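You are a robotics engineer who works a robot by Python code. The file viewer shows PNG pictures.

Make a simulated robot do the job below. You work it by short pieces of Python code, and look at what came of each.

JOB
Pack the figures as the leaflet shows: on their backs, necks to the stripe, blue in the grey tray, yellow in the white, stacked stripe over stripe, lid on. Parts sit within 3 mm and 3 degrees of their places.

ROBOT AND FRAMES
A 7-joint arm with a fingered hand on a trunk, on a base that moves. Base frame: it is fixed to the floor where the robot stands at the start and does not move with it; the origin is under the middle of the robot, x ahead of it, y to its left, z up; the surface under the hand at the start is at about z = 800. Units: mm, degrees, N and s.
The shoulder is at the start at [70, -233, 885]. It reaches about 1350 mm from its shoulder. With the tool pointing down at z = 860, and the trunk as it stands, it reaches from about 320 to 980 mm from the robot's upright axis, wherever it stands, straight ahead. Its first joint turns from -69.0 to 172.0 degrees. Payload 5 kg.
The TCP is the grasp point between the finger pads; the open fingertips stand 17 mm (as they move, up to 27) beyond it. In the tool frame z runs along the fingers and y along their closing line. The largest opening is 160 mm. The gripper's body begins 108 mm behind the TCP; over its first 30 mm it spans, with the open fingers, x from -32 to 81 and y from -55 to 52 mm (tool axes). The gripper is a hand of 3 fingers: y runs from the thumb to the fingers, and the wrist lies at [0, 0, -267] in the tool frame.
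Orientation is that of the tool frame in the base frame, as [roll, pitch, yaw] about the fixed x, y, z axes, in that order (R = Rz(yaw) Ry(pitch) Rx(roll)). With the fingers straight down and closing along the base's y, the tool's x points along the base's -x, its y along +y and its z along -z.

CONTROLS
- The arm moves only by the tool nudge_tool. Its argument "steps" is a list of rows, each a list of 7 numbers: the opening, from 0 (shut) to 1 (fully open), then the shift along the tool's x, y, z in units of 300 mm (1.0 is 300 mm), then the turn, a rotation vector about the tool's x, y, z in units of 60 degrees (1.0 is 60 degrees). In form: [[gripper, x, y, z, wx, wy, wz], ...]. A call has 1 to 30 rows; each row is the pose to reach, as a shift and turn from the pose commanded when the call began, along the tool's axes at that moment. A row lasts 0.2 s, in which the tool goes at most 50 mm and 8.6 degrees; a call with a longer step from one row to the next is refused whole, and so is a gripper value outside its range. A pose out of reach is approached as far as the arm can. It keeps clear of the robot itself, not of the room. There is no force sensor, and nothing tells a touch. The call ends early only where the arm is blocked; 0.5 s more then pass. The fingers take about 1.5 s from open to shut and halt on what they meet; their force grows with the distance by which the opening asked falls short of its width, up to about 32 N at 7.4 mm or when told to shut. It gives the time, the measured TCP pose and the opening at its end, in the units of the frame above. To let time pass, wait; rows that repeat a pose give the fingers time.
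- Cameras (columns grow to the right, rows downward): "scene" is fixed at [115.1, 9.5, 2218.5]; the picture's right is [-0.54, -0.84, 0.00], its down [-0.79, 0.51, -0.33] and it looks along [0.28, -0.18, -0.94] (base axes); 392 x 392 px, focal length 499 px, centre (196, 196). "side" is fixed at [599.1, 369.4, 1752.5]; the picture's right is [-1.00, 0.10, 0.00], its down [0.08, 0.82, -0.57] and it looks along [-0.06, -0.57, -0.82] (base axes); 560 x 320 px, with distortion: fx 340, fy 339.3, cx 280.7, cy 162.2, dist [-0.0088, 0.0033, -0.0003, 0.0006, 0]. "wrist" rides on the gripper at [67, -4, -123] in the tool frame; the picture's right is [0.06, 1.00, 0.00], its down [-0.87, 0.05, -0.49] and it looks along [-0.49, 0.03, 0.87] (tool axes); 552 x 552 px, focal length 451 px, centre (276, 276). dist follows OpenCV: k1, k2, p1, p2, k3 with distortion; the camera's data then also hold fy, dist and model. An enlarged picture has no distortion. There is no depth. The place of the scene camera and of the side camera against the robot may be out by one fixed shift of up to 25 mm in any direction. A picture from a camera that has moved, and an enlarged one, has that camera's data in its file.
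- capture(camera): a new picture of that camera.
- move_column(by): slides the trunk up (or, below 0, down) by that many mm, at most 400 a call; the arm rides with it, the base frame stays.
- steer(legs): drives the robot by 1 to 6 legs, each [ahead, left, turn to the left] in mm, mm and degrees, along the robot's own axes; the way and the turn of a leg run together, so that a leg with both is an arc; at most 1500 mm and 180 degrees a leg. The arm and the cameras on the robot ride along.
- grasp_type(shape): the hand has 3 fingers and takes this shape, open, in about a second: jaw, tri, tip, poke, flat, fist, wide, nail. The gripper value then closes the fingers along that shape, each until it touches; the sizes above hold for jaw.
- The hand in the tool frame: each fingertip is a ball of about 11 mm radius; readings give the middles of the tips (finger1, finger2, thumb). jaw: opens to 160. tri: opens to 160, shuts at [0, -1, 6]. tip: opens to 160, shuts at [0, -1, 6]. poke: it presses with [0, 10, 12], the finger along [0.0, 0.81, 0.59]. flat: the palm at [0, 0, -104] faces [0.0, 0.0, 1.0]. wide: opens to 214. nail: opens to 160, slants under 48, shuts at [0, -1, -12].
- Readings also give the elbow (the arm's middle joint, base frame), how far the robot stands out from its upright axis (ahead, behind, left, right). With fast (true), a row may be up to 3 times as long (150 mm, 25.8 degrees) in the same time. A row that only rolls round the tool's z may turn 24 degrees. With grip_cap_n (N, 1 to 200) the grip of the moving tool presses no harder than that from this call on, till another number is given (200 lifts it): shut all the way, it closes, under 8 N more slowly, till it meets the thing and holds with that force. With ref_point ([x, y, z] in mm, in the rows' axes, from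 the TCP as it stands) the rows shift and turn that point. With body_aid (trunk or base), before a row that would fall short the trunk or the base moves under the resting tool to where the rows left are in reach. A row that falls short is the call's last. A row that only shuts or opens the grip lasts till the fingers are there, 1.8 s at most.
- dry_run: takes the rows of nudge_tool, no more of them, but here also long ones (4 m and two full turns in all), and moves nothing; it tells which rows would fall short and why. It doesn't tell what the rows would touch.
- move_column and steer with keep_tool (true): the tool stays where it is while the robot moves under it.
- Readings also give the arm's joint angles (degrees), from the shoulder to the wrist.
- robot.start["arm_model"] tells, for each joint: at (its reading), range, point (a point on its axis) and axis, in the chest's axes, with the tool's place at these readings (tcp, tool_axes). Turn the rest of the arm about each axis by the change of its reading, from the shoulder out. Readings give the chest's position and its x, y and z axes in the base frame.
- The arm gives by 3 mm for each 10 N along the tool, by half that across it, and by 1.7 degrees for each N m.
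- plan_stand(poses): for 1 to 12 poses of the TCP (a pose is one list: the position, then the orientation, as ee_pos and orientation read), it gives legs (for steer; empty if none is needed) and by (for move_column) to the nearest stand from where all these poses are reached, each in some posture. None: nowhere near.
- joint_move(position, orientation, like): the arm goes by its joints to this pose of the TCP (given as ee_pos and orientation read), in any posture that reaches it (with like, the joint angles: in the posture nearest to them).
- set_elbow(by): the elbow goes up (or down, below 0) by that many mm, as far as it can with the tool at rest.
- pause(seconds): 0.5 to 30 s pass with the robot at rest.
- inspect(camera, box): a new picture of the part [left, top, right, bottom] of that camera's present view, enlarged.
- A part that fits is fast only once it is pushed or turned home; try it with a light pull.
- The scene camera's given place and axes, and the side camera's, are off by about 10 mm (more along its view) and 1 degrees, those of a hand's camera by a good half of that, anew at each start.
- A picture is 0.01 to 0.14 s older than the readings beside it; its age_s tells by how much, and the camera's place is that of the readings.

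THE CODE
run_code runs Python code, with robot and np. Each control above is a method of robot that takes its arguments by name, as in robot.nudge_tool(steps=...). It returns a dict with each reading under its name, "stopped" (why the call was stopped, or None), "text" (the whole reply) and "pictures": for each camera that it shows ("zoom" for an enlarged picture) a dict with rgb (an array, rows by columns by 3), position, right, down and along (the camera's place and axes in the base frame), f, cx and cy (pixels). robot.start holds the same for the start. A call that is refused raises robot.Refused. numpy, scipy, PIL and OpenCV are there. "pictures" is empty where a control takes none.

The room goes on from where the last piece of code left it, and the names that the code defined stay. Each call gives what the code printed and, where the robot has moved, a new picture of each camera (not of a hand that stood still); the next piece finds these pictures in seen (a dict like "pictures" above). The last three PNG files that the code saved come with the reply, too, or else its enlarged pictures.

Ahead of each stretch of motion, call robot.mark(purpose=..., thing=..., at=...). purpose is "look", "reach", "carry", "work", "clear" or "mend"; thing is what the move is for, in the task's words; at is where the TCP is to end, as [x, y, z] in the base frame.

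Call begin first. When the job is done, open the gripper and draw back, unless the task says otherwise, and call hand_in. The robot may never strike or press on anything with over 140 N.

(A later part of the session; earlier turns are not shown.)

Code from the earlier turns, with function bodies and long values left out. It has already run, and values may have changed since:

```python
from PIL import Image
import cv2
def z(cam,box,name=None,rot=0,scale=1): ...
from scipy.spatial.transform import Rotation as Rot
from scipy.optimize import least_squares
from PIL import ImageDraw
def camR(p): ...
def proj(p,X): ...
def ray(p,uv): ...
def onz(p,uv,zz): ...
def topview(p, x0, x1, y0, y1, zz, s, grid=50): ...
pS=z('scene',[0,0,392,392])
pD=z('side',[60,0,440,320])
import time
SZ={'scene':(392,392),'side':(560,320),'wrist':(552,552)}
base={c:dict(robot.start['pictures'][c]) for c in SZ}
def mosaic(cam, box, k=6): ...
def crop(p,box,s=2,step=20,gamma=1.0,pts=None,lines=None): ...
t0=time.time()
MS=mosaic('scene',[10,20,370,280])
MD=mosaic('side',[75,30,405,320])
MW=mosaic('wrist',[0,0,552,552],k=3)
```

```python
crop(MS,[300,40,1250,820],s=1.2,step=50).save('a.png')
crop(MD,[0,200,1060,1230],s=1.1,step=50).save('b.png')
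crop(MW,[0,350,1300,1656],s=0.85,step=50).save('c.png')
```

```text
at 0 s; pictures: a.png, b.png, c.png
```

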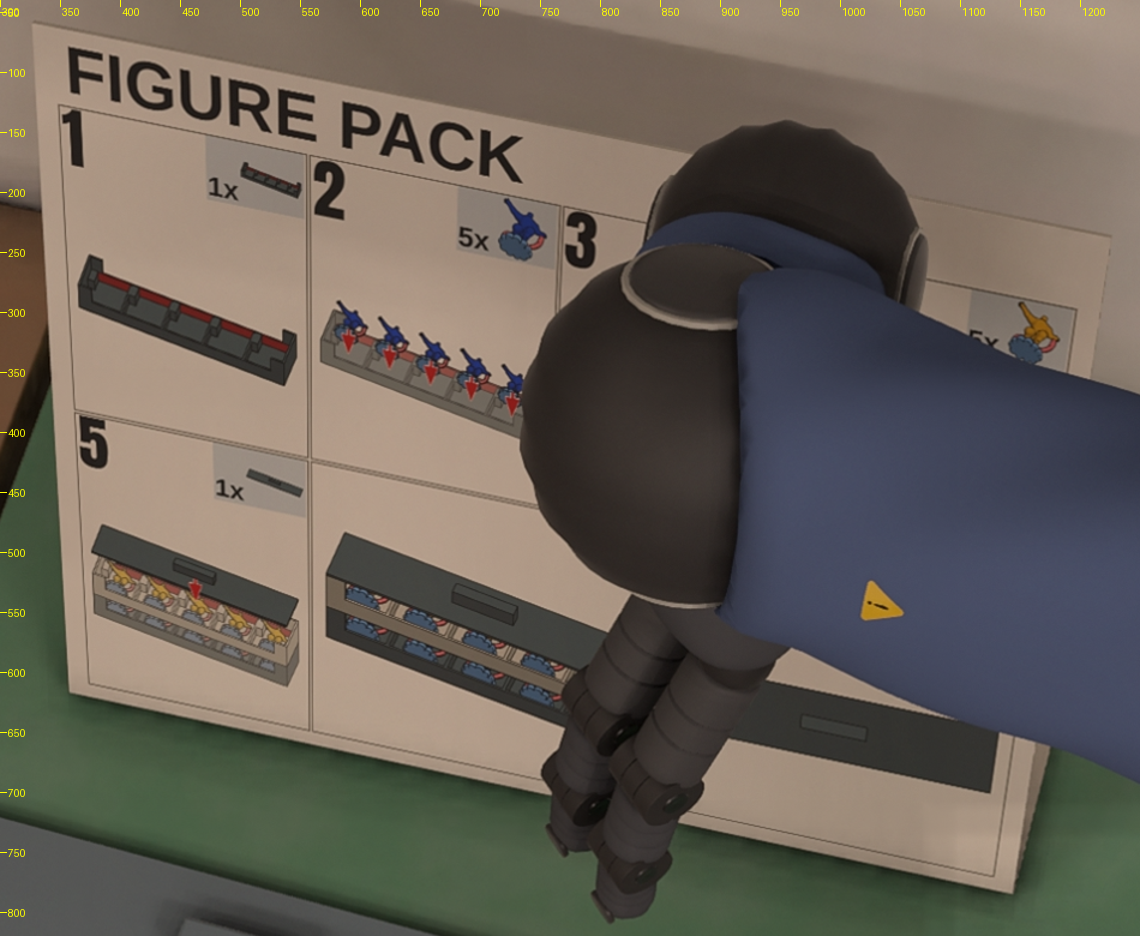

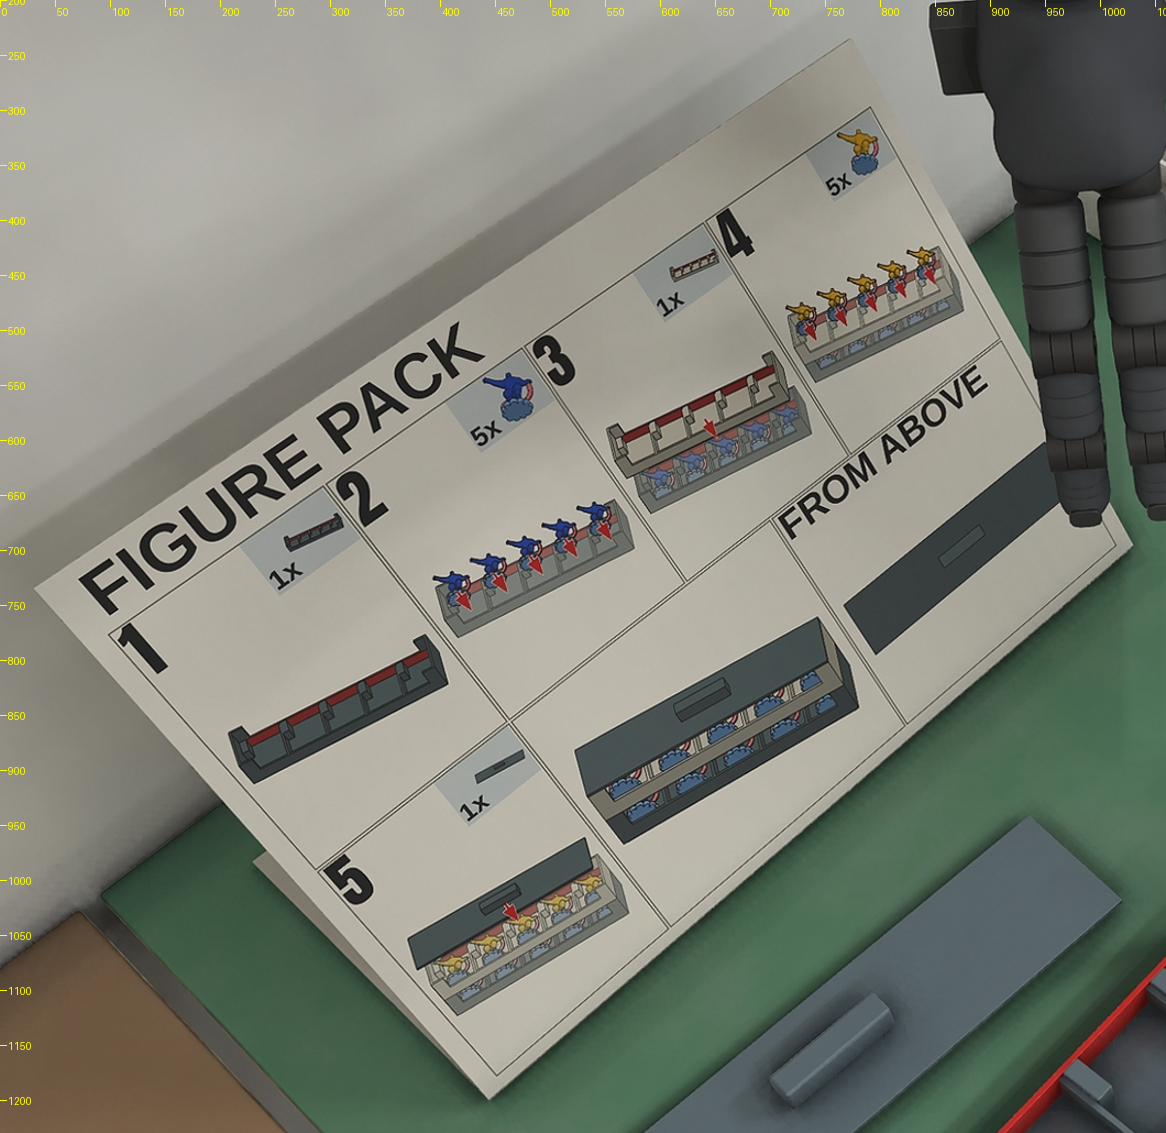

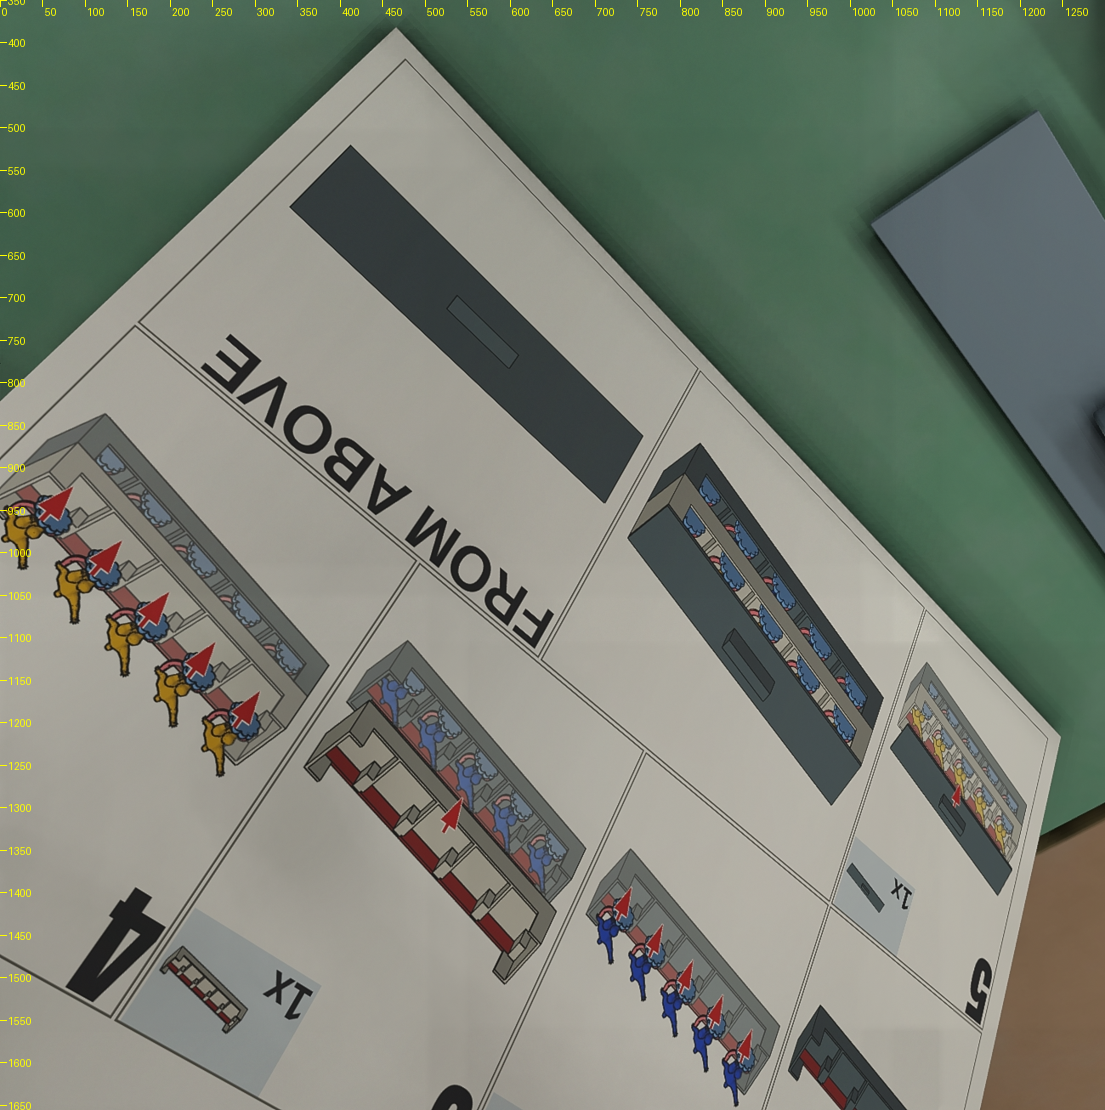

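```python
crop(MS,[1130,680,1950,1500],s=1.5,step=50,gamma=0.8).save('a.png')
crop(MD,[1050,270,1830,840],s=1.7,step=50,gamma=0.8).save('b.png')
crop(MD,[900,80,1400,480],s=2.4,step=50,gamma=1).save('c.png')
```

```text
at 0 s; pictures: a.png, b.png, c.png
```

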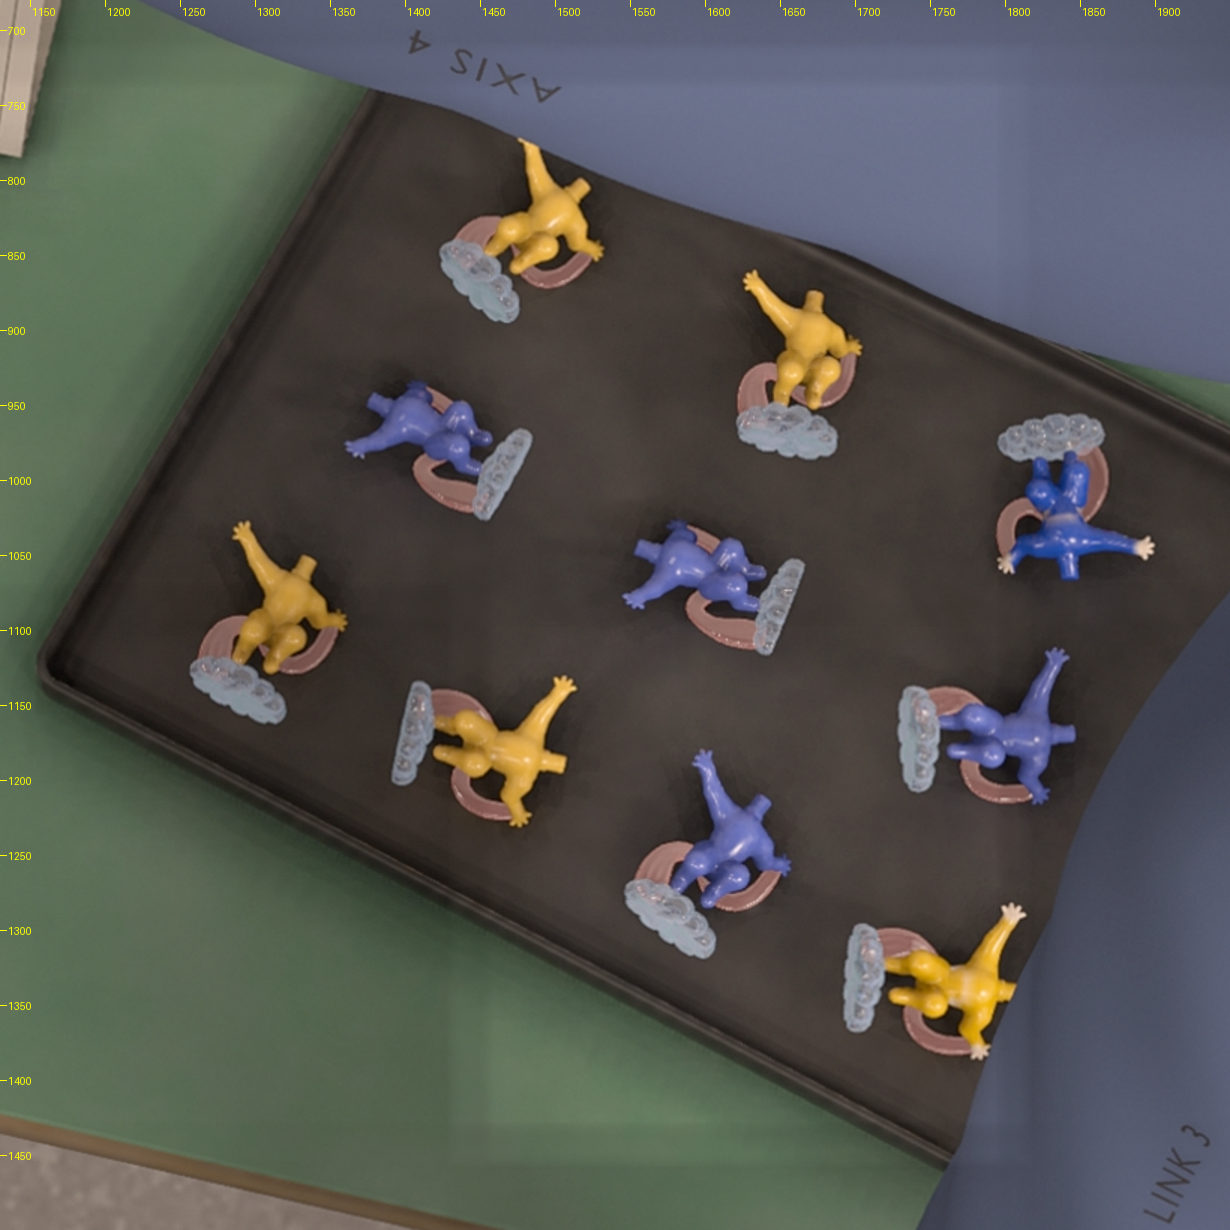

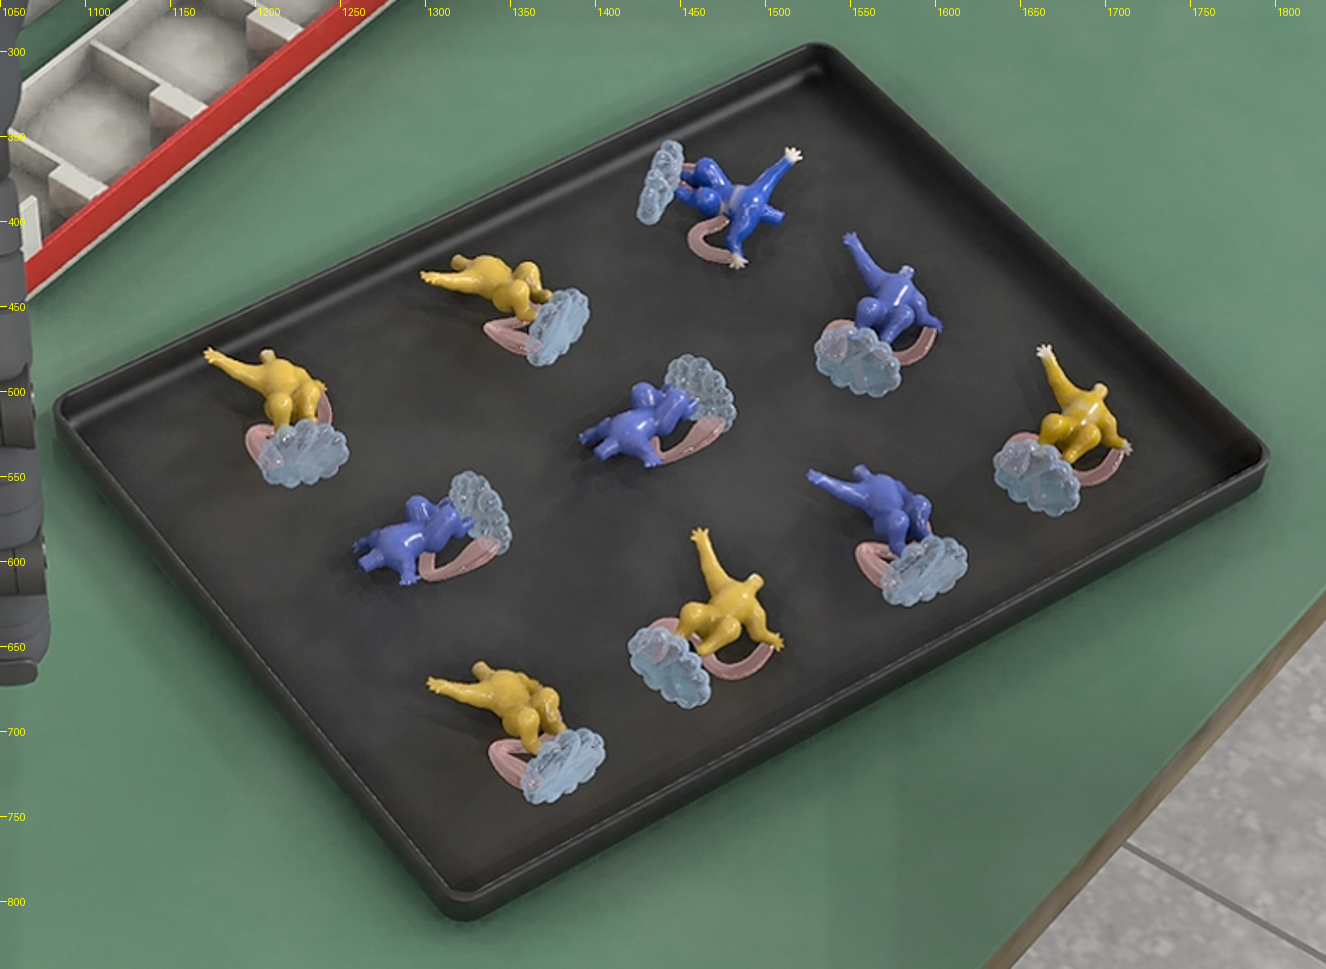

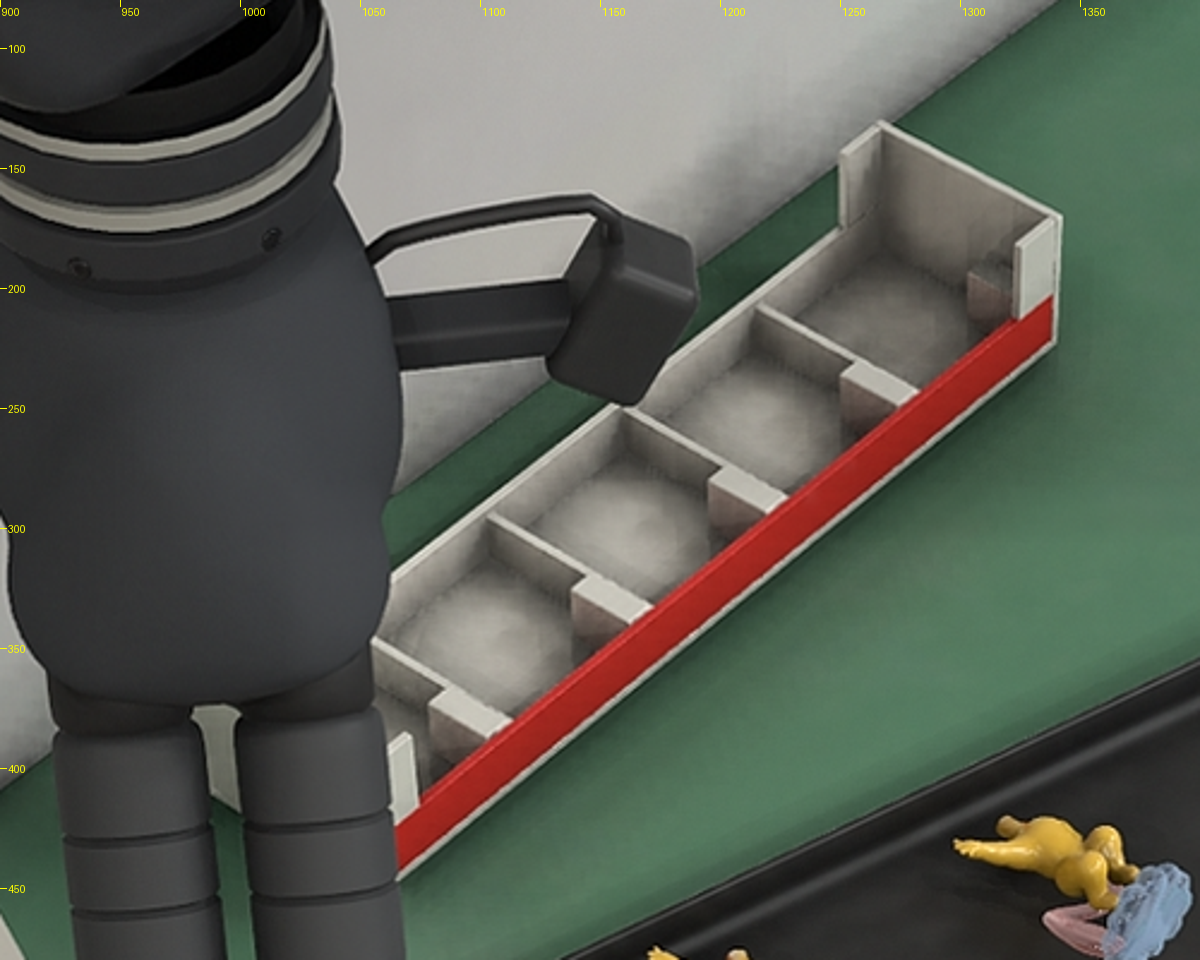

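```python
import copy
obs=[] # (picname, ptname, uv)
def add(pic,org,s,d):
    for k,v in d.items(): obs.append((pic,k,np.array(org)+np.array(v)/s))
add('S',(100,650),1.5,dict(L1=(250,95),L2=(177,267),L3=(998,493),L4=(1062,313),T1=(157,421),T2=(93,610),T3=(988,778),T4=(1037,586),TB3=(1001,826),TB2=(140,660)))
add('D',(400,850),1.3,dict(L1=(101,609),L2=(206,735),L3=(806,218),L4=(697,119),T1=(366,760),T2=(504,884),T3=(1060,275),T4=(926,179),TB2=(527,921),TB3=(1061,331)))
add('W',(900,0),1,dict(L3=(321,481),L4=(125,614),L1=(531,1183),T4=(458,322),T3=(714,113),TB3=(626,108)))
add('S',(300,40),1.2,dict(pTL=(33,23),pTR=(1111,236),pBL=(69,692),pBR=(1014,893),iBL=(89,683),iBR=(994,875),iTL=(59,105),iTR=(1076,309),fl=(345,533),fbl=(326,636),aBR=(990,793),s1=(285,386),s5=(288,686)))
add('D',(0,200),1.1,dict(pTL=(35,588),pTR=(851,38),pBL=(489,1100),pBR=(1133,545),iBL=(497,1075),iBR=(1116,545),iTL=(108,634),iTR=(870,107),fl=(575,750),fbl=(624,844),s1=(448,685),s5=(629,913),aTL=(844,605),aBL=(877,654),fbr=(859,708),s4l=(815,382),s4r=(963,310),s3l=(651,513),s3r=(811,433)))
add('W',(0,350),0.85,dict(pBR=(396,28),pBL=(1061,737),iBR=(405,59),iBL=(1047,738),fl=(831,805),fbl=(883,698),aBR=(351,145),aBL=(643,436),aTL=(605,503),fbr=(700,443),s5=(926,662),s1=(821,1005),s4l=(329,665),s4r=(106,414),s3l=(586,849),s3r=(408,641)))
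add('S',(1130,680),1.5,dict(Y1N=(586,184),Y2N=(815,293),Y2H=(751,279),B1N=(1070,577),B1H=(1145,547),B1h=(1006,565),B2N=(371,401),B2H=(354,448),B3N=(637,547),B3H=(632,601),B4N=(1074,733),B4H=(1057,656),B4h=(1041,796),Y3N=(310,559),Y3H=(241,529),Y4N=(565,764),Y4H=(564,684),Y4h=(520,819),B5N=(766,799),B5H=(703,758),Y5H=(1013,912),Y5h=(980,1051)))
add('D',(1050,270),1.7,dict(Y1N=(268,352),Y2N=(454,261),Y2H=(428,277),B1N=(782,217),B1H=(793,155),B1h=(738,262),B2N=(362,569),B2H=(358,546),B3N=(597,455),B3H=(586,438),B4N=(908,269),B4H=(850,239),B4h=(937,326),Y3N=(477,665),Y3H=(434,684),Y4N=(759,577),Y4H=(699,535),Y4h=(777,641),B5N=(858,468),B5H=(815,476),Y5H=(1045,352),Y5h=(1126,448)))
PICS={'S':MS,'D':MD,'W':MW}
def corr(p,c):
    # c: shift in camera axes (3), rotvec in camera axes deg (3)
    R=camR(p); q=dict(p); q['position']=p['position']+c[:3]@R
    R2=Rot.from_rotvec(np.radians(c[3:6])).as_matrix().T@R
    q['right'],q['down'],q['along']=R2; return q
def tri(ps,uvs):
    A=np.zeros((3,3));b=np.zeros(3)
    for p,uv in zip(ps,uvs):
        d=ray(p,uv);M=np.eye(3)-np.outer(d,d);A+=M;b+=M@p['position']
    return np.linalg.solve(A,b)
names=sorted({o[1] for o in obs})
X0=np.array([tri([PICS[o[0]] for o in obs if o[1]==n],[o[2] for o in obs if o[1]==n]) for n in names])
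ix={n:i for i,n in enumerate(names)}
def res(x):
    C={k:corr(PICS[k],x[6*i:6*i+6]) for i,k in enumerate('SDW')}
    X=x[18:].reshape(-1,3); r=[]
    for k,n,uv in obs: r+=list((proj(C[k],X[ix[n]])-uv)/(1.5 if n[0] in 'YB' else 1))
    r+=list(x[0:3]/15)+list(x[3:6]/0.8)+list(x[6:9]/15)+list(x[9:12]/0.8)+list(x[12:15]/4)+list(x[15:18]/0.45)
    for g,sg in ((['L1','L2','L3','L4'],.3),(['T1','T2','T3','T4'],.3),(['TB2','TB3'],.7),(['pBL','pBR'],.5),(['pTL','pTR'],.5),([n for n in names if n[-1]=='N'],1),([n for n in names if n[-1]=='H'],1)):
        zz=np.array([X[ix[n],2] for n in g]); r+=list((zz-zz.mean())/sg)
    r.append((X[ix['pBL'],2]-X[ix['pBR'],2])/0.3)
    r.append((X[ix['TB3'],2]-800)/10)
    return np.array(r)
sol=least_squares(res,np.r_[np.zeros(18),X0.ravel()])
print(sol.x[:18].reshape(3,6), np.sqrt(np.mean(sol.fun**2)))
X=sol.x[18:].reshape(-1,3); PT={n:X[ix[n]] for n in names}
for n in names: print(n,PT[n])
CC={'scene':sol.x[0:6].copy(),'side':sol.x[6:12].copy(),'wrist':sol.x[12:18].copy()}
for a,b in (('L1','L2'),('L2','L3'),('L3','L4'),('L4','L1'),('T1','T2'),('T2','T3'),('T3','T4'),('T4','T1'),('T3','TB3')): print(a,b,np.linalg.norm(PT[a]-PT[b]),np.degrees(np.arctan2(*(PT[b]-PT[a])[[1,0]])))
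```

```text
[[ -2.02   0.69  12.24   0.49   0.25   0.54]
 [  3.09   1.59 -22.02  -0.22  -0.61   0.17]
 [ -0.98  -0.95   1.23  -0.19   0.26   0.02]] 1.6814631290084516
B1H [ 332.3  -585.48  833.17]
B1N [ 339.2  -563.3   822.24]
B1h [ 356.31 -553.2   810.18]
B2H [ 508.98 -395.29  833.65]
B2N [ 516.02 -406.93  821.63]
B3H [ 418.19 -440.75  831.37]
B3N [ 425.73 -450.77  821.93]
B4H [ 318.44 -538.5   833.15]
B4N [ 296.22 -531.36  822.09]
B4h [ 286.73 -514.38  808.25]
B5H [ 352.78 -422.28  833.54]
B5N [ 332.92 -434.65  822.05]
L1 [941.09  -4.57 810.27]
L2 [897.18  46.93 810.21]
L3 [ 672.91 -144.72  810.24]
L4 [ 717.07 -196.22  810.31]
T1 [827.3   76.51 854.28]
T2 [779.02 123.38 854.42]
T3 [573.   -86.71 854.38]
T4 [ 621.23 -133.39  854.31]
TB2 [779.4  122.91 806.26]
TB3 [573.11 -85.37 807.24]
Y1N [ 540.76 -513.36  822.2 ]
Y2H [ 478.95 -534.75  833.36]
Y2N [ 466.33 -554.02  821.9 ]
Y3H [ 498.41 -342.56  833.48]
Y3N [ 480.88 -358.46  822.06]
Y4H [ 397.72 -399.64  833.29]
Y4N [ 377.54 -387.31  822.33]
Y4h [ 372.85 -367.54  810.51]
Y5H [ 258.14 -474.06  833.2 ]
Y5h [ 230.   -445.57  809.36]
aBL [ 786.92 -273.87  849.99]
aBR [ 686.37 -368.17  852.44]
aTL [ 798.05 -285.34  877.2 ]
fbl [ 900.9  -171.97  856.09]
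fbr [ 798.06 -252.74  834.45]
fl [ 912.51 -196.45  901.67]
iBL [962.2  -79.9  812.81]
iBR [ 668.57 -359.02  813.31]
iTL [1052.06 -175.23 1044.04]
iTR [ 759.32 -454.32 1042.93]
pBL [966.7  -70.67 807.01]
pBR [ 659.94 -362.93  806.99]
pTL [1069.33 -180.54 1070.24]
pTR [ 763.71 -472.05 1070.07]
s1 [ 952.35 -200.81  955.15]
s3l [ 869.4  -283.77  961.11]
s3r [ 801.71 -337.17  946.82]
s4l [ 797.18 -354.82  963.02]
s4r [ 729.18 -408.08  949.18]
s5 [ 903.6  -149.49  830.34]
L1 L2 67.66879160686494 130.45092985917836
L2 L3 295.00002649886045 -139.48474898432633
L3 L4 67.83797162528398 -49.384300252674244
L4 L1 294.8051784269947 40.548119099929146
T1 T2 67.29170436417883 135.84715610992802
T2 T3 294.25022528110065 -134.4395146774757
T3 T4 67.11886206683049 -44.06709767106068
T4 T1 294.15069467897786 45.52672909022467
T3 TB3 47.1548329895024 85.18799225609716
at 0 s; pictures: none, as the robot has not moved
```

```python
cS,cD,cW=corr(MS,CC['scene']),corr(MD,CC['side']),corr(MW,CC['wrist'])
f=lambda org,s,v: np.array(org)+np.array(v)/s
def Tm(pos,yaw):
    T=np.eye(4);T[:3,:3]=Rot.from_euler('z',yaw,degrees=True).as_matrix();T[:3,3]=pos;return T
def ap(T,X): return np.asarray(X,float)@T[:3,:3].T+T[:3,3]
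cen=np.mean([PT[k] for k in('T1','T2','T3','T4')],0)
TG=Tm([cen[0],cen[1],807],-134.45)   # local x: to the right (facing the stripe), y: to the stripe
TGi=np.linalg.inv(TG)
for k in('T1','T2','T3','T4','TB2','TB3'): print(k,ap(TGi,PT[k]))
def boxes_tray(L=294.4,W=67.3,H=47.3,h=22,t=2.4,fl=2.4,tab=16,bw=7,bl=22):
    B=[]
    B.append([-L/2,L/2,-W/2,W/2,0,fl])
    B.append([-L/2,-L/2+t,-W/2,W/2,0,H]);B.append([L/2-t,L/2,-W/2,W/2,0,H])
    B.append([-L/2,L/2,-W/2,-W/2+t,0,h]);B.append([-L/2,L/2,W/2-t,W/2,0,h])
    for sx in(-1,1):
        for sy in(-1,1):
            B.append(sorted([sx*(L/2-t),sx*(L/2-t-tab)])+sorted([sy*W/2,sy*(W/2-t)])+[h,H])
    p=(L-t)/5
    for i in range(5):
        x=-L/2+i*p
        if i: B.append([x,x+t,-W/2+t,W/2-t,0,h])
        B.append([x+t,x+t+bw,W/2-t-bl,W/2-t,0,h])
    return B
def edges(B,T):
    E=[]
    for b in B:
        c=np.array([[x,y,zz] for x in b[0:2] for y in b[2:4] for zz in b[4:6]])
        for i in range(8):
            for j in range(i+1,8):
                if bin(i^j).count('1')==1: E.append(ap(T,c[[i,j]]))
    return np.array(E)
for nm,s_,w_ in (('blk',(888,655),(592,385)),('tabtop',(981,577),(494,380))):
    P=tri([cS,cW],[f((100,650),1.5,s_),f((900,0),1,w_)]); print(nm,ap(TGi,P))
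for nm,s_,d_ in (('blk',(888,655),(896,330)),('blk',(900,592),(855,299)),('blk4',(368,557),(573,673))):
    P=tri([cS,cD],[f((100,650),1.5,s_),f((400,850),1.3,d_)]); print(nm,ap(TGi,P))
E=edges(boxes_tray(),TG)
crop(cW,[1250,80,1656,700],s=2,step=50,lines=proj(cW,E)).save('a.png')
crop(cD,[650,950,1250,1600],s=2,step=50,lines=proj(cD,E)).save('b.png')
crop(cS,[140,900,820,1220],s=2.2,step=50,lines=proj(cS,E),gamma=0.7).save('c.png')
```

```text
T1 [-147.27   33.66   47.28]
T2 [-146.93  -33.63   47.42]
T3 [147.32 -33.58  47.38]
T4 [146.88  33.54  47.31]
TB2 [-146.86  -33.03   -0.74]
TB3 [146.29 -34.43   0.24]
blk [99.7  10.21 21.17]
tabtop [128.42  33.74  46.07]
blk [99.6  10.65 17.73]
blk [98.74 31.53 20.24]
blk4 [-76.74  11.23  16.67]
at 0 s; pictures: a.png, b.png, c.png
```

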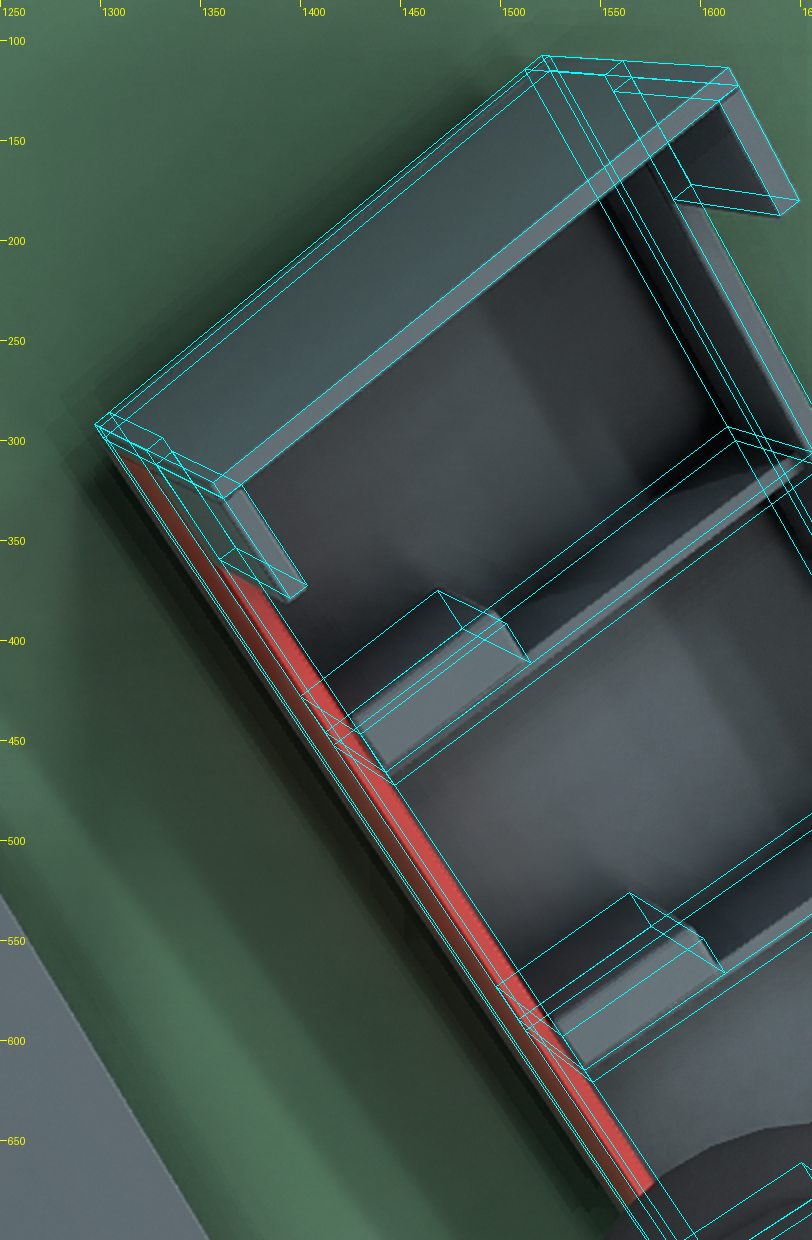

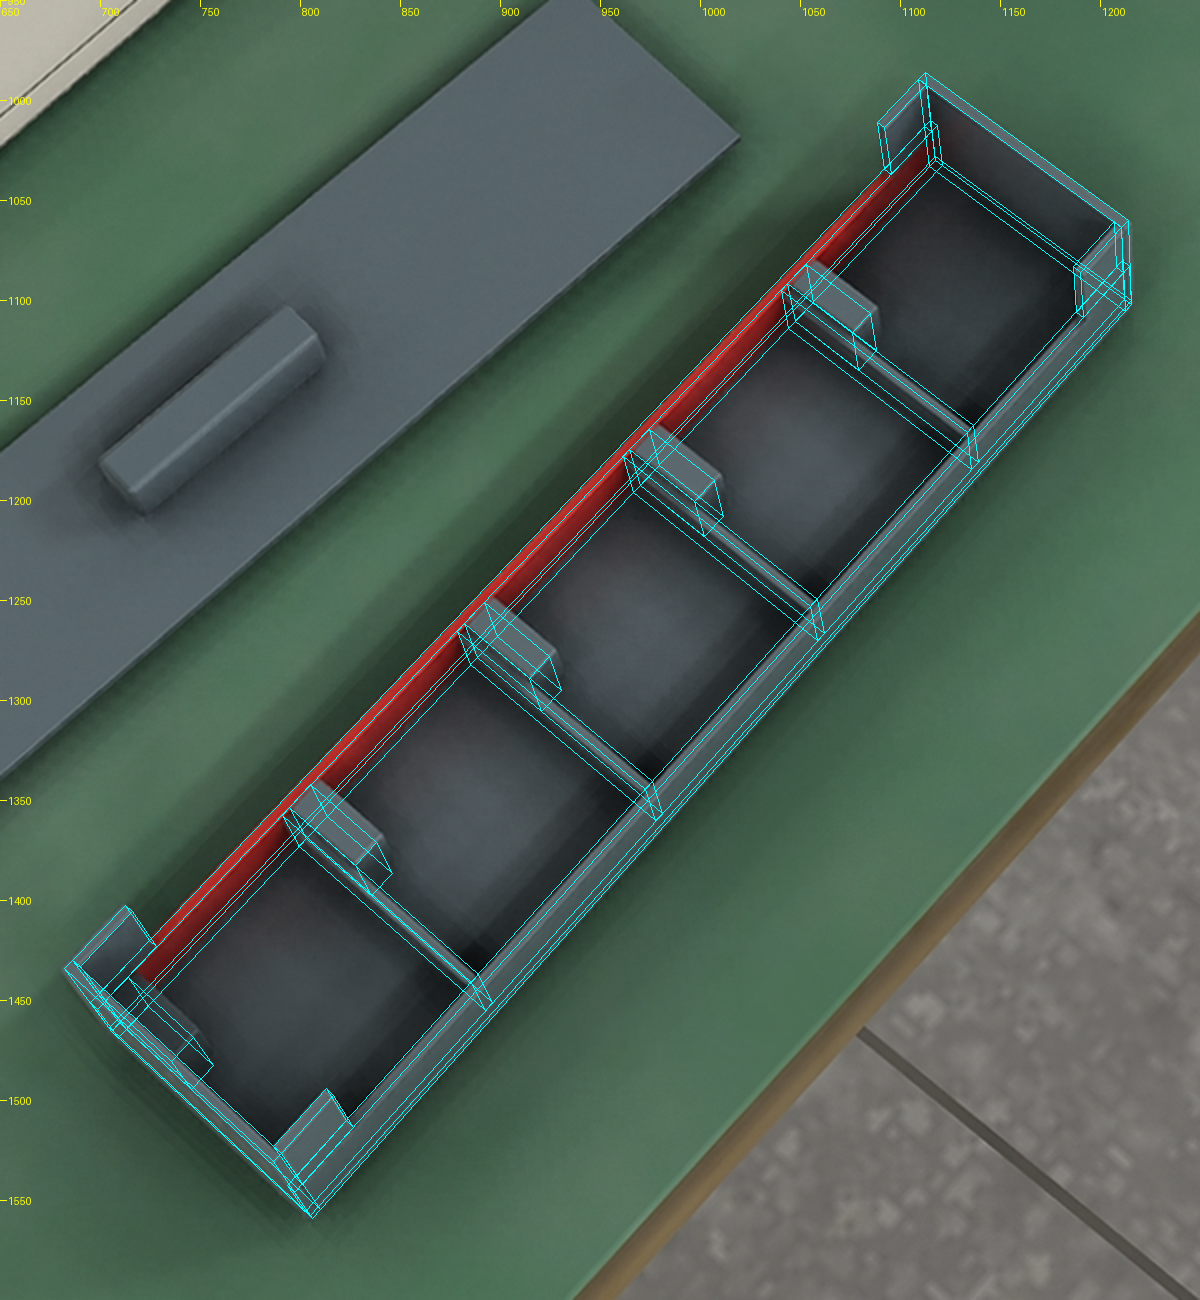

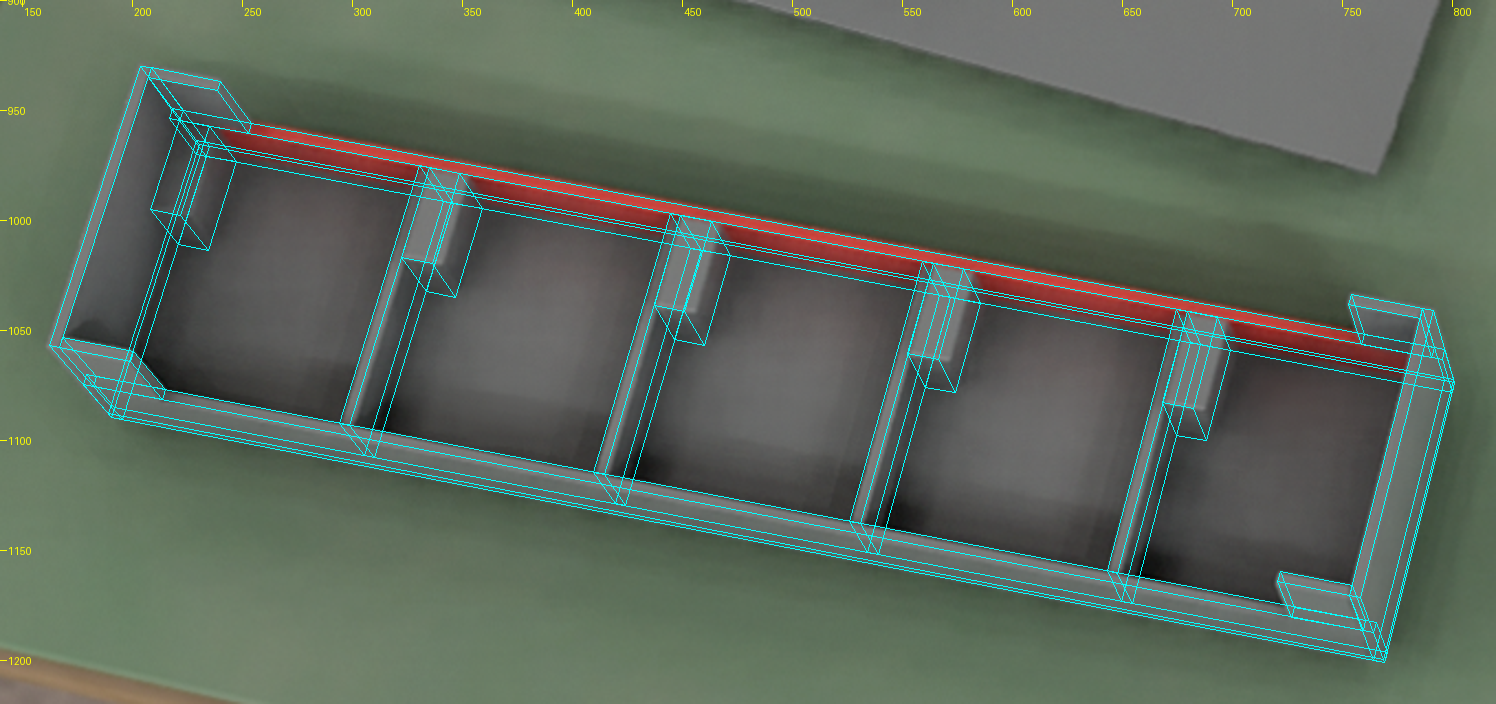

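```python
kS=dict(Y1N=(586,184),Y1h=(597,251),Y2N=(815,293),Y2H=(751,279),Y2h=(855,347),B1N=(1070,577),B1H=(1145,547),B1h=(1006,565),B2N=(371,401),B2H=(354,448),B2h=(416,387),B3N=(637,547),B3H=(632,601),B3h=(677,526),B4N=(1074,733),B4H=(1057,656),B4h=(1041,796),Y3N=(310,559),Y3H=(241,529),Y3h=(340,621),Y4N=(565,764),Y4H=(564,684),Y4h=(520,819),B5N=(766,799),B5H=(703,758),B5h=(784,866),Y5H=(1013,912),Y5h=(980,1051))
kD=dict(Y1N=(268,352),Y1H=(211,354),Y2N=(454,261),Y2H=(428,277),B1N=(782,217),B1H=(793,155),B1h=(738,262),B2N=(362,569),B2H=(358,546),B2h=(408,578),B3N=(597,455),B3H=(586,438),B3h=(652,462),B4N=(908,269),B4H=(850,239),B4h=(937,326),Y3N=(477,665),Y3H=(434,684),Y4N=(759,577),Y4H=(699,535),Y4h=(777,641),B5N=(858,468),B5H=(815,476),Y5N=(1102,387),Y5H=(1045,352),Y5h=(1126,448))
FN=['B1','B2','B3','B4','B5','Y1','Y2','Y3','Y4','Y5']
ZF=809
def res(x):
    K=dict(N=np.array([0,25,x[0]]),H=x[1:4],h=x[4:7]); r=[(x[1]+x[4]+3)*1]
    for i,n in enumerate(FN):
        T=Tm([*x[7+3*i:9+3*i],ZF],x[9+3*i])
        for k in K:
            if n+k in kS: r+=list(proj(cS,ap(T,K[k]))-f((1130,680),1.5,kS[n+k]))
            if n+k in kD: r+=list(proj(cD,ap(T,K[k]))-f((1050,270),1.7,kD[n+k]))
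    return np.array(r)
x0=[13,-23,24,24,20,19,1]
for n,p,yw in zip(FN,[(360,-570),(490,-415),(400,-460),(305,-510),(320,-410),(535,-490),(450,-535),(470,-335),(390,-365),(245,-450)],[70,-75,-75,160,-150,-165,-135,-155,155,160]): x0+=[*p,yw]
sol=least_squares(res,x0); print(sol.x[:7],np.sqrt(np.mean(sol.fun**2)))
FP={n:sol.x[7+3*i:10+3*i].copy() for i,n in enumerate(FN)}; print(FP)
def fview(p,T,zz,s=5,R=40):
    xs=np.arange(-R,R,1/s); ys=np.arange(R,-R,-1/s)
    Xg,Yg=np.meshgrid(xs,ys); P=ap(T,np.stack([Xg,Yg,np.full_like(Xg,zz)],-1))
    uv=proj(p,P).astype(np.float32)
    return cv2.remap(p['rgb'],uv[...,0]-0.5,uv[...,1]-0.5,cv2.INTER_CUBIC)
rows=[]
for p in (cS,cD):
    for g in (FN[:5],FN[5:]):
        rows.append(np.hstack([fview(p,Tm([*FP[n][:2],ZF],FP[n][2]),13,s=3.5) for n in g]))
Image.fromarray(np.vstack(rows)).save('a.png')
```

```text
[ 12.01 -19.88  16.1   27.62  16.88  17.41  -3.41] 6.303279307717281
{'B1': array([ 357.64, -580.23,   47.21]), 'B2': array([ 491.62, -408.98,  -90.28]), 'B3': array([ 400.99, -453.17,  -90.38]), 'B4': array([ 310.95, -511.63,  144.52]), 'B5': array([ 328.24, -410.32, -167.43]), 'Y1': array([ 538.47, -488.81, -172.77]), 'Y2': array([ 451.45, -534.52, -141.6 ]), 'Y3': array([ 471.92, -335.41, -156.77]), 'Y4': array([ 397.34, -372.26,  128.57]), 'Y5': array([ 254.28, -446.65,  136.48])}
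at 0 s; pictures: a.png
```

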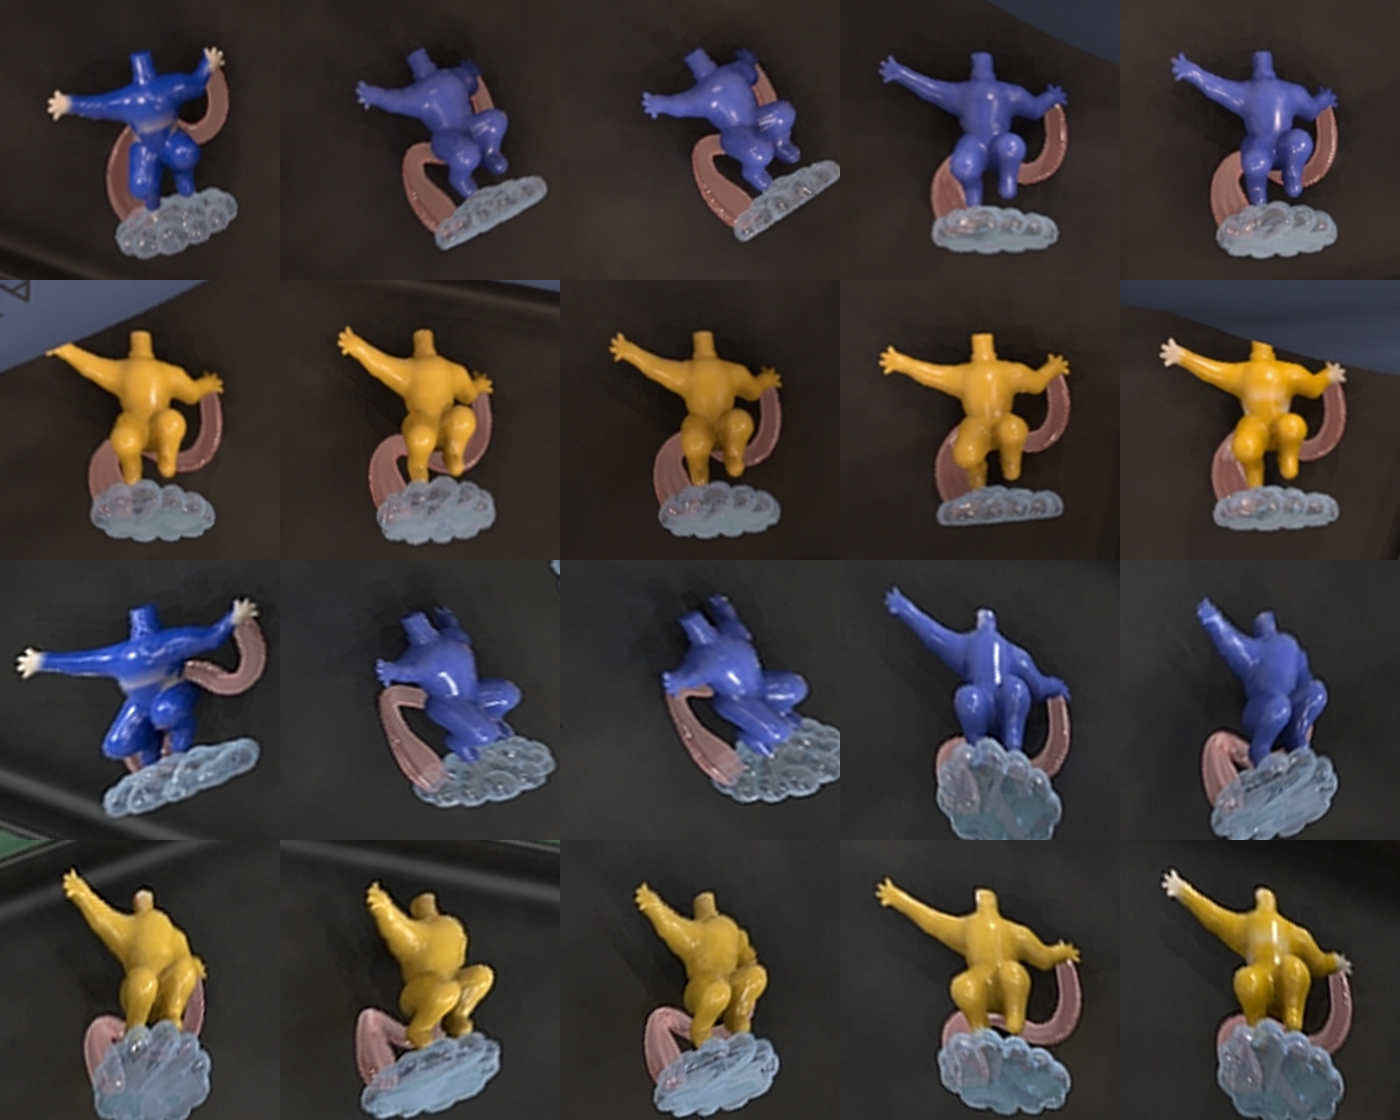

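```python
kD['B2H'],kD['B2h']=kD['B2h'],kD['B2H']; kD['B3H'],kD['B3h']=kD['B3h'],kD['B3H']
obs=[(k,n,f((1050,270),1.7,kD[n])) if (k=='D' and n in('B2H','B3H')) else (k,n,uv) for k,n,uv in obs]
def resBA(x):
    C={k:corr(PICS[k],x[6*i:6*i+6]) for i,k in enumerate('SDW')}
    X=x[18:].reshape(-1,3); r=[]
    for k,n,uv in obs: r+=list((proj(C[k],X[ix[n]])-uv)/(1.5 if n[0] in 'YB' else 1))
    r+=list(x[0:3]/15)+list(x[3:6]/0.8)+list(x[6:9]/15)+list(x[9:12]/0.8)+list(x[12:15]/4)+list(x[15:18]/0.45)
    for g,sg in ((['L1','L2','L3','L4'],.3),(['T1','T2','T3','T4'],.3),(['TB2','TB3'],.7),(['pBL','pBR'],.5),(['pTL','pTR'],.5),([n for n in names if n[-1]=='N'],1),([n for n in names if n[-1]=='H'],1)):
        zz=np.array([X[ix[n],2] for n in g]); r+=list((zz-zz.mean())/sg)
    r.append((X[ix['TB3'],2]-800)/10)
    return np.array(r)
sol=least_squares(resBA,np.r_[np.zeros(18),X.ravel()])
print(sol.x[:18].reshape(3,6), np.sqrt(np.mean(sol.fun**2)))
X=sol.x[18:].reshape(-1,3); PT={n:X[ix[n]] for n in names}
CC={'scene':sol.x[0:6].copy(),'side':sol.x[6:12].copy(),'wrist':sol.x[12:18].copy()}
cS,cD,cW=corr(MS,CC['scene']),corr(MD,CC['side']),corr(MW,CC['wrist'])
for n in names:
    if n[0] in 'BYLT': print(n,PT[n])
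for a,b in (('L1','L2'),('L2','L3'),('L3','L4'),('L4','L1'),('T1','T2'),('T2','T3'),('T3','T4'),('T4','T1'),('T3','TB3')): print(a,b,np.linalg.norm(PT[a]-PT[b]),np.degrees(np.arctan2(*(PT[b]-PT[a])[[1,0]])))
sol=least_squares(res,x0); print(sol.x[:7],np.sqrt(np.mean(sol.fun**2)))
FP={n:sol.x[7+3*i:10+3*i].copy() for i,n in enumerate(FN)}; print(FP)
rows=[]
for p in (cS,cD):
    for g in (FN[:5],FN[5:]):
        rows.append(np.hstack([fview(p,Tm([*FP[n][:2],ZF],FP[n][2]),13,s=3.5) for n in g]))
Image.fromarray(np.vstack(rows)).save('a.png')
```

```text
[[ -3.28   3.37  11.69   0.58   0.32   0.57]
 [  4.09   3.48 -21.06  -0.1   -0.67   0.14]
 [ -1.25  -0.72   1.15  -0.12   0.23  -0.  ]] 0.3688329301469428
B1H [ 331.85 -585.86  833.39]
B1N [ 338.8  -564.09  821.69]
B1h [ 355.93 -554.01  809.62]
B2H [ 501.49 -390.1   833.7 ]
B2N [ 515.79 -407.6   821.1 ]
B3H [ 408.52 -435.12  833.53]
B3N [ 425.43 -451.45  821.4 ]
B4H [ 318.01 -538.82  833.37]
B4N [ 295.79 -532.08  821.54]
B4h [ 286.31 -515.08  807.71]
B5H [ 352.41 -422.51  833.77]
B5N [ 332.56 -435.25  821.51]
L1 [940.84  -5.02 809.86]
L2 [896.87  46.53 809.83]
L3 [ 672.71 -145.12  809.87]
L4 [ 716.91 -196.67  809.93]
T1 [826.9   76.22 854.01]
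T2 [778.59 123.09 854.16]
T3 [572.76 -86.99 854.1 ]
T4 [ 621.02 -133.72  854.02]
TB2 [778.95 122.55 806.19]
TB3 [572.83 -85.74 807.06]
Y1N [ 540.56 -514.21  821.65]
Y2H [ 478.58 -535.17  833.59]
Y2N [ 466.04 -554.89  821.36]
Y3H [ 498.07 -342.8   833.72]
Y3N [ 480.63 -359.04  821.54]
Y4H [ 397.36 -399.88  833.52]
Y4N [ 377.22 -387.87  821.81]
Y4h [ 372.54 -368.07  810.05]
Y5H [ 257.73 -474.29  833.42]
Y5h [ 229.58 -446.14  808.82]
L1 L2 67.75166252581421 130.46201190340634
L2 L3 294.9250738517033 -139.47035061937984
L3 L4 67.9002583054067 -49.38883208015585
L4 L1 294.74852952500817 40.55852678801703
T1 T2 67.30644248160965 135.87086738344038
T2 T3 294.11449632295705 -134.4157091502055
T3 T4 67.18031342266906 -44.07507413817926
T4 T1 294.05176253058414 45.55967221756163
T3 TB3 47.05763644408051 86.60394049684308
[ 12.76 -21.53  16.37  24.35  18.53  17.46   0.03] 0.4972790253091126
{'B1': array([ 358.09, -579.62,   51.1 ]), 'B2': array([ 492.56, -415.56,  -71.27]), 'B3': array([ 402.83, -461.74,  -64.89]), 'B4': array([ 311.67, -512.58,  140.79]), 'B5': array([ 328.4 , -410.26, -170.42]), 'Y1': array([ 539.82, -489.16, -177.95]), 'Y2': array([ 451.47, -534.3 , -145.01]), 'Y3': array([ 472.  , -335.31, -159.64]), 'Y4': array([ 397.53, -372.94,  126.61]), 'Y5': array([ 254.93, -447.56,  133.33])}
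at 0 s; pictures: a.png
```

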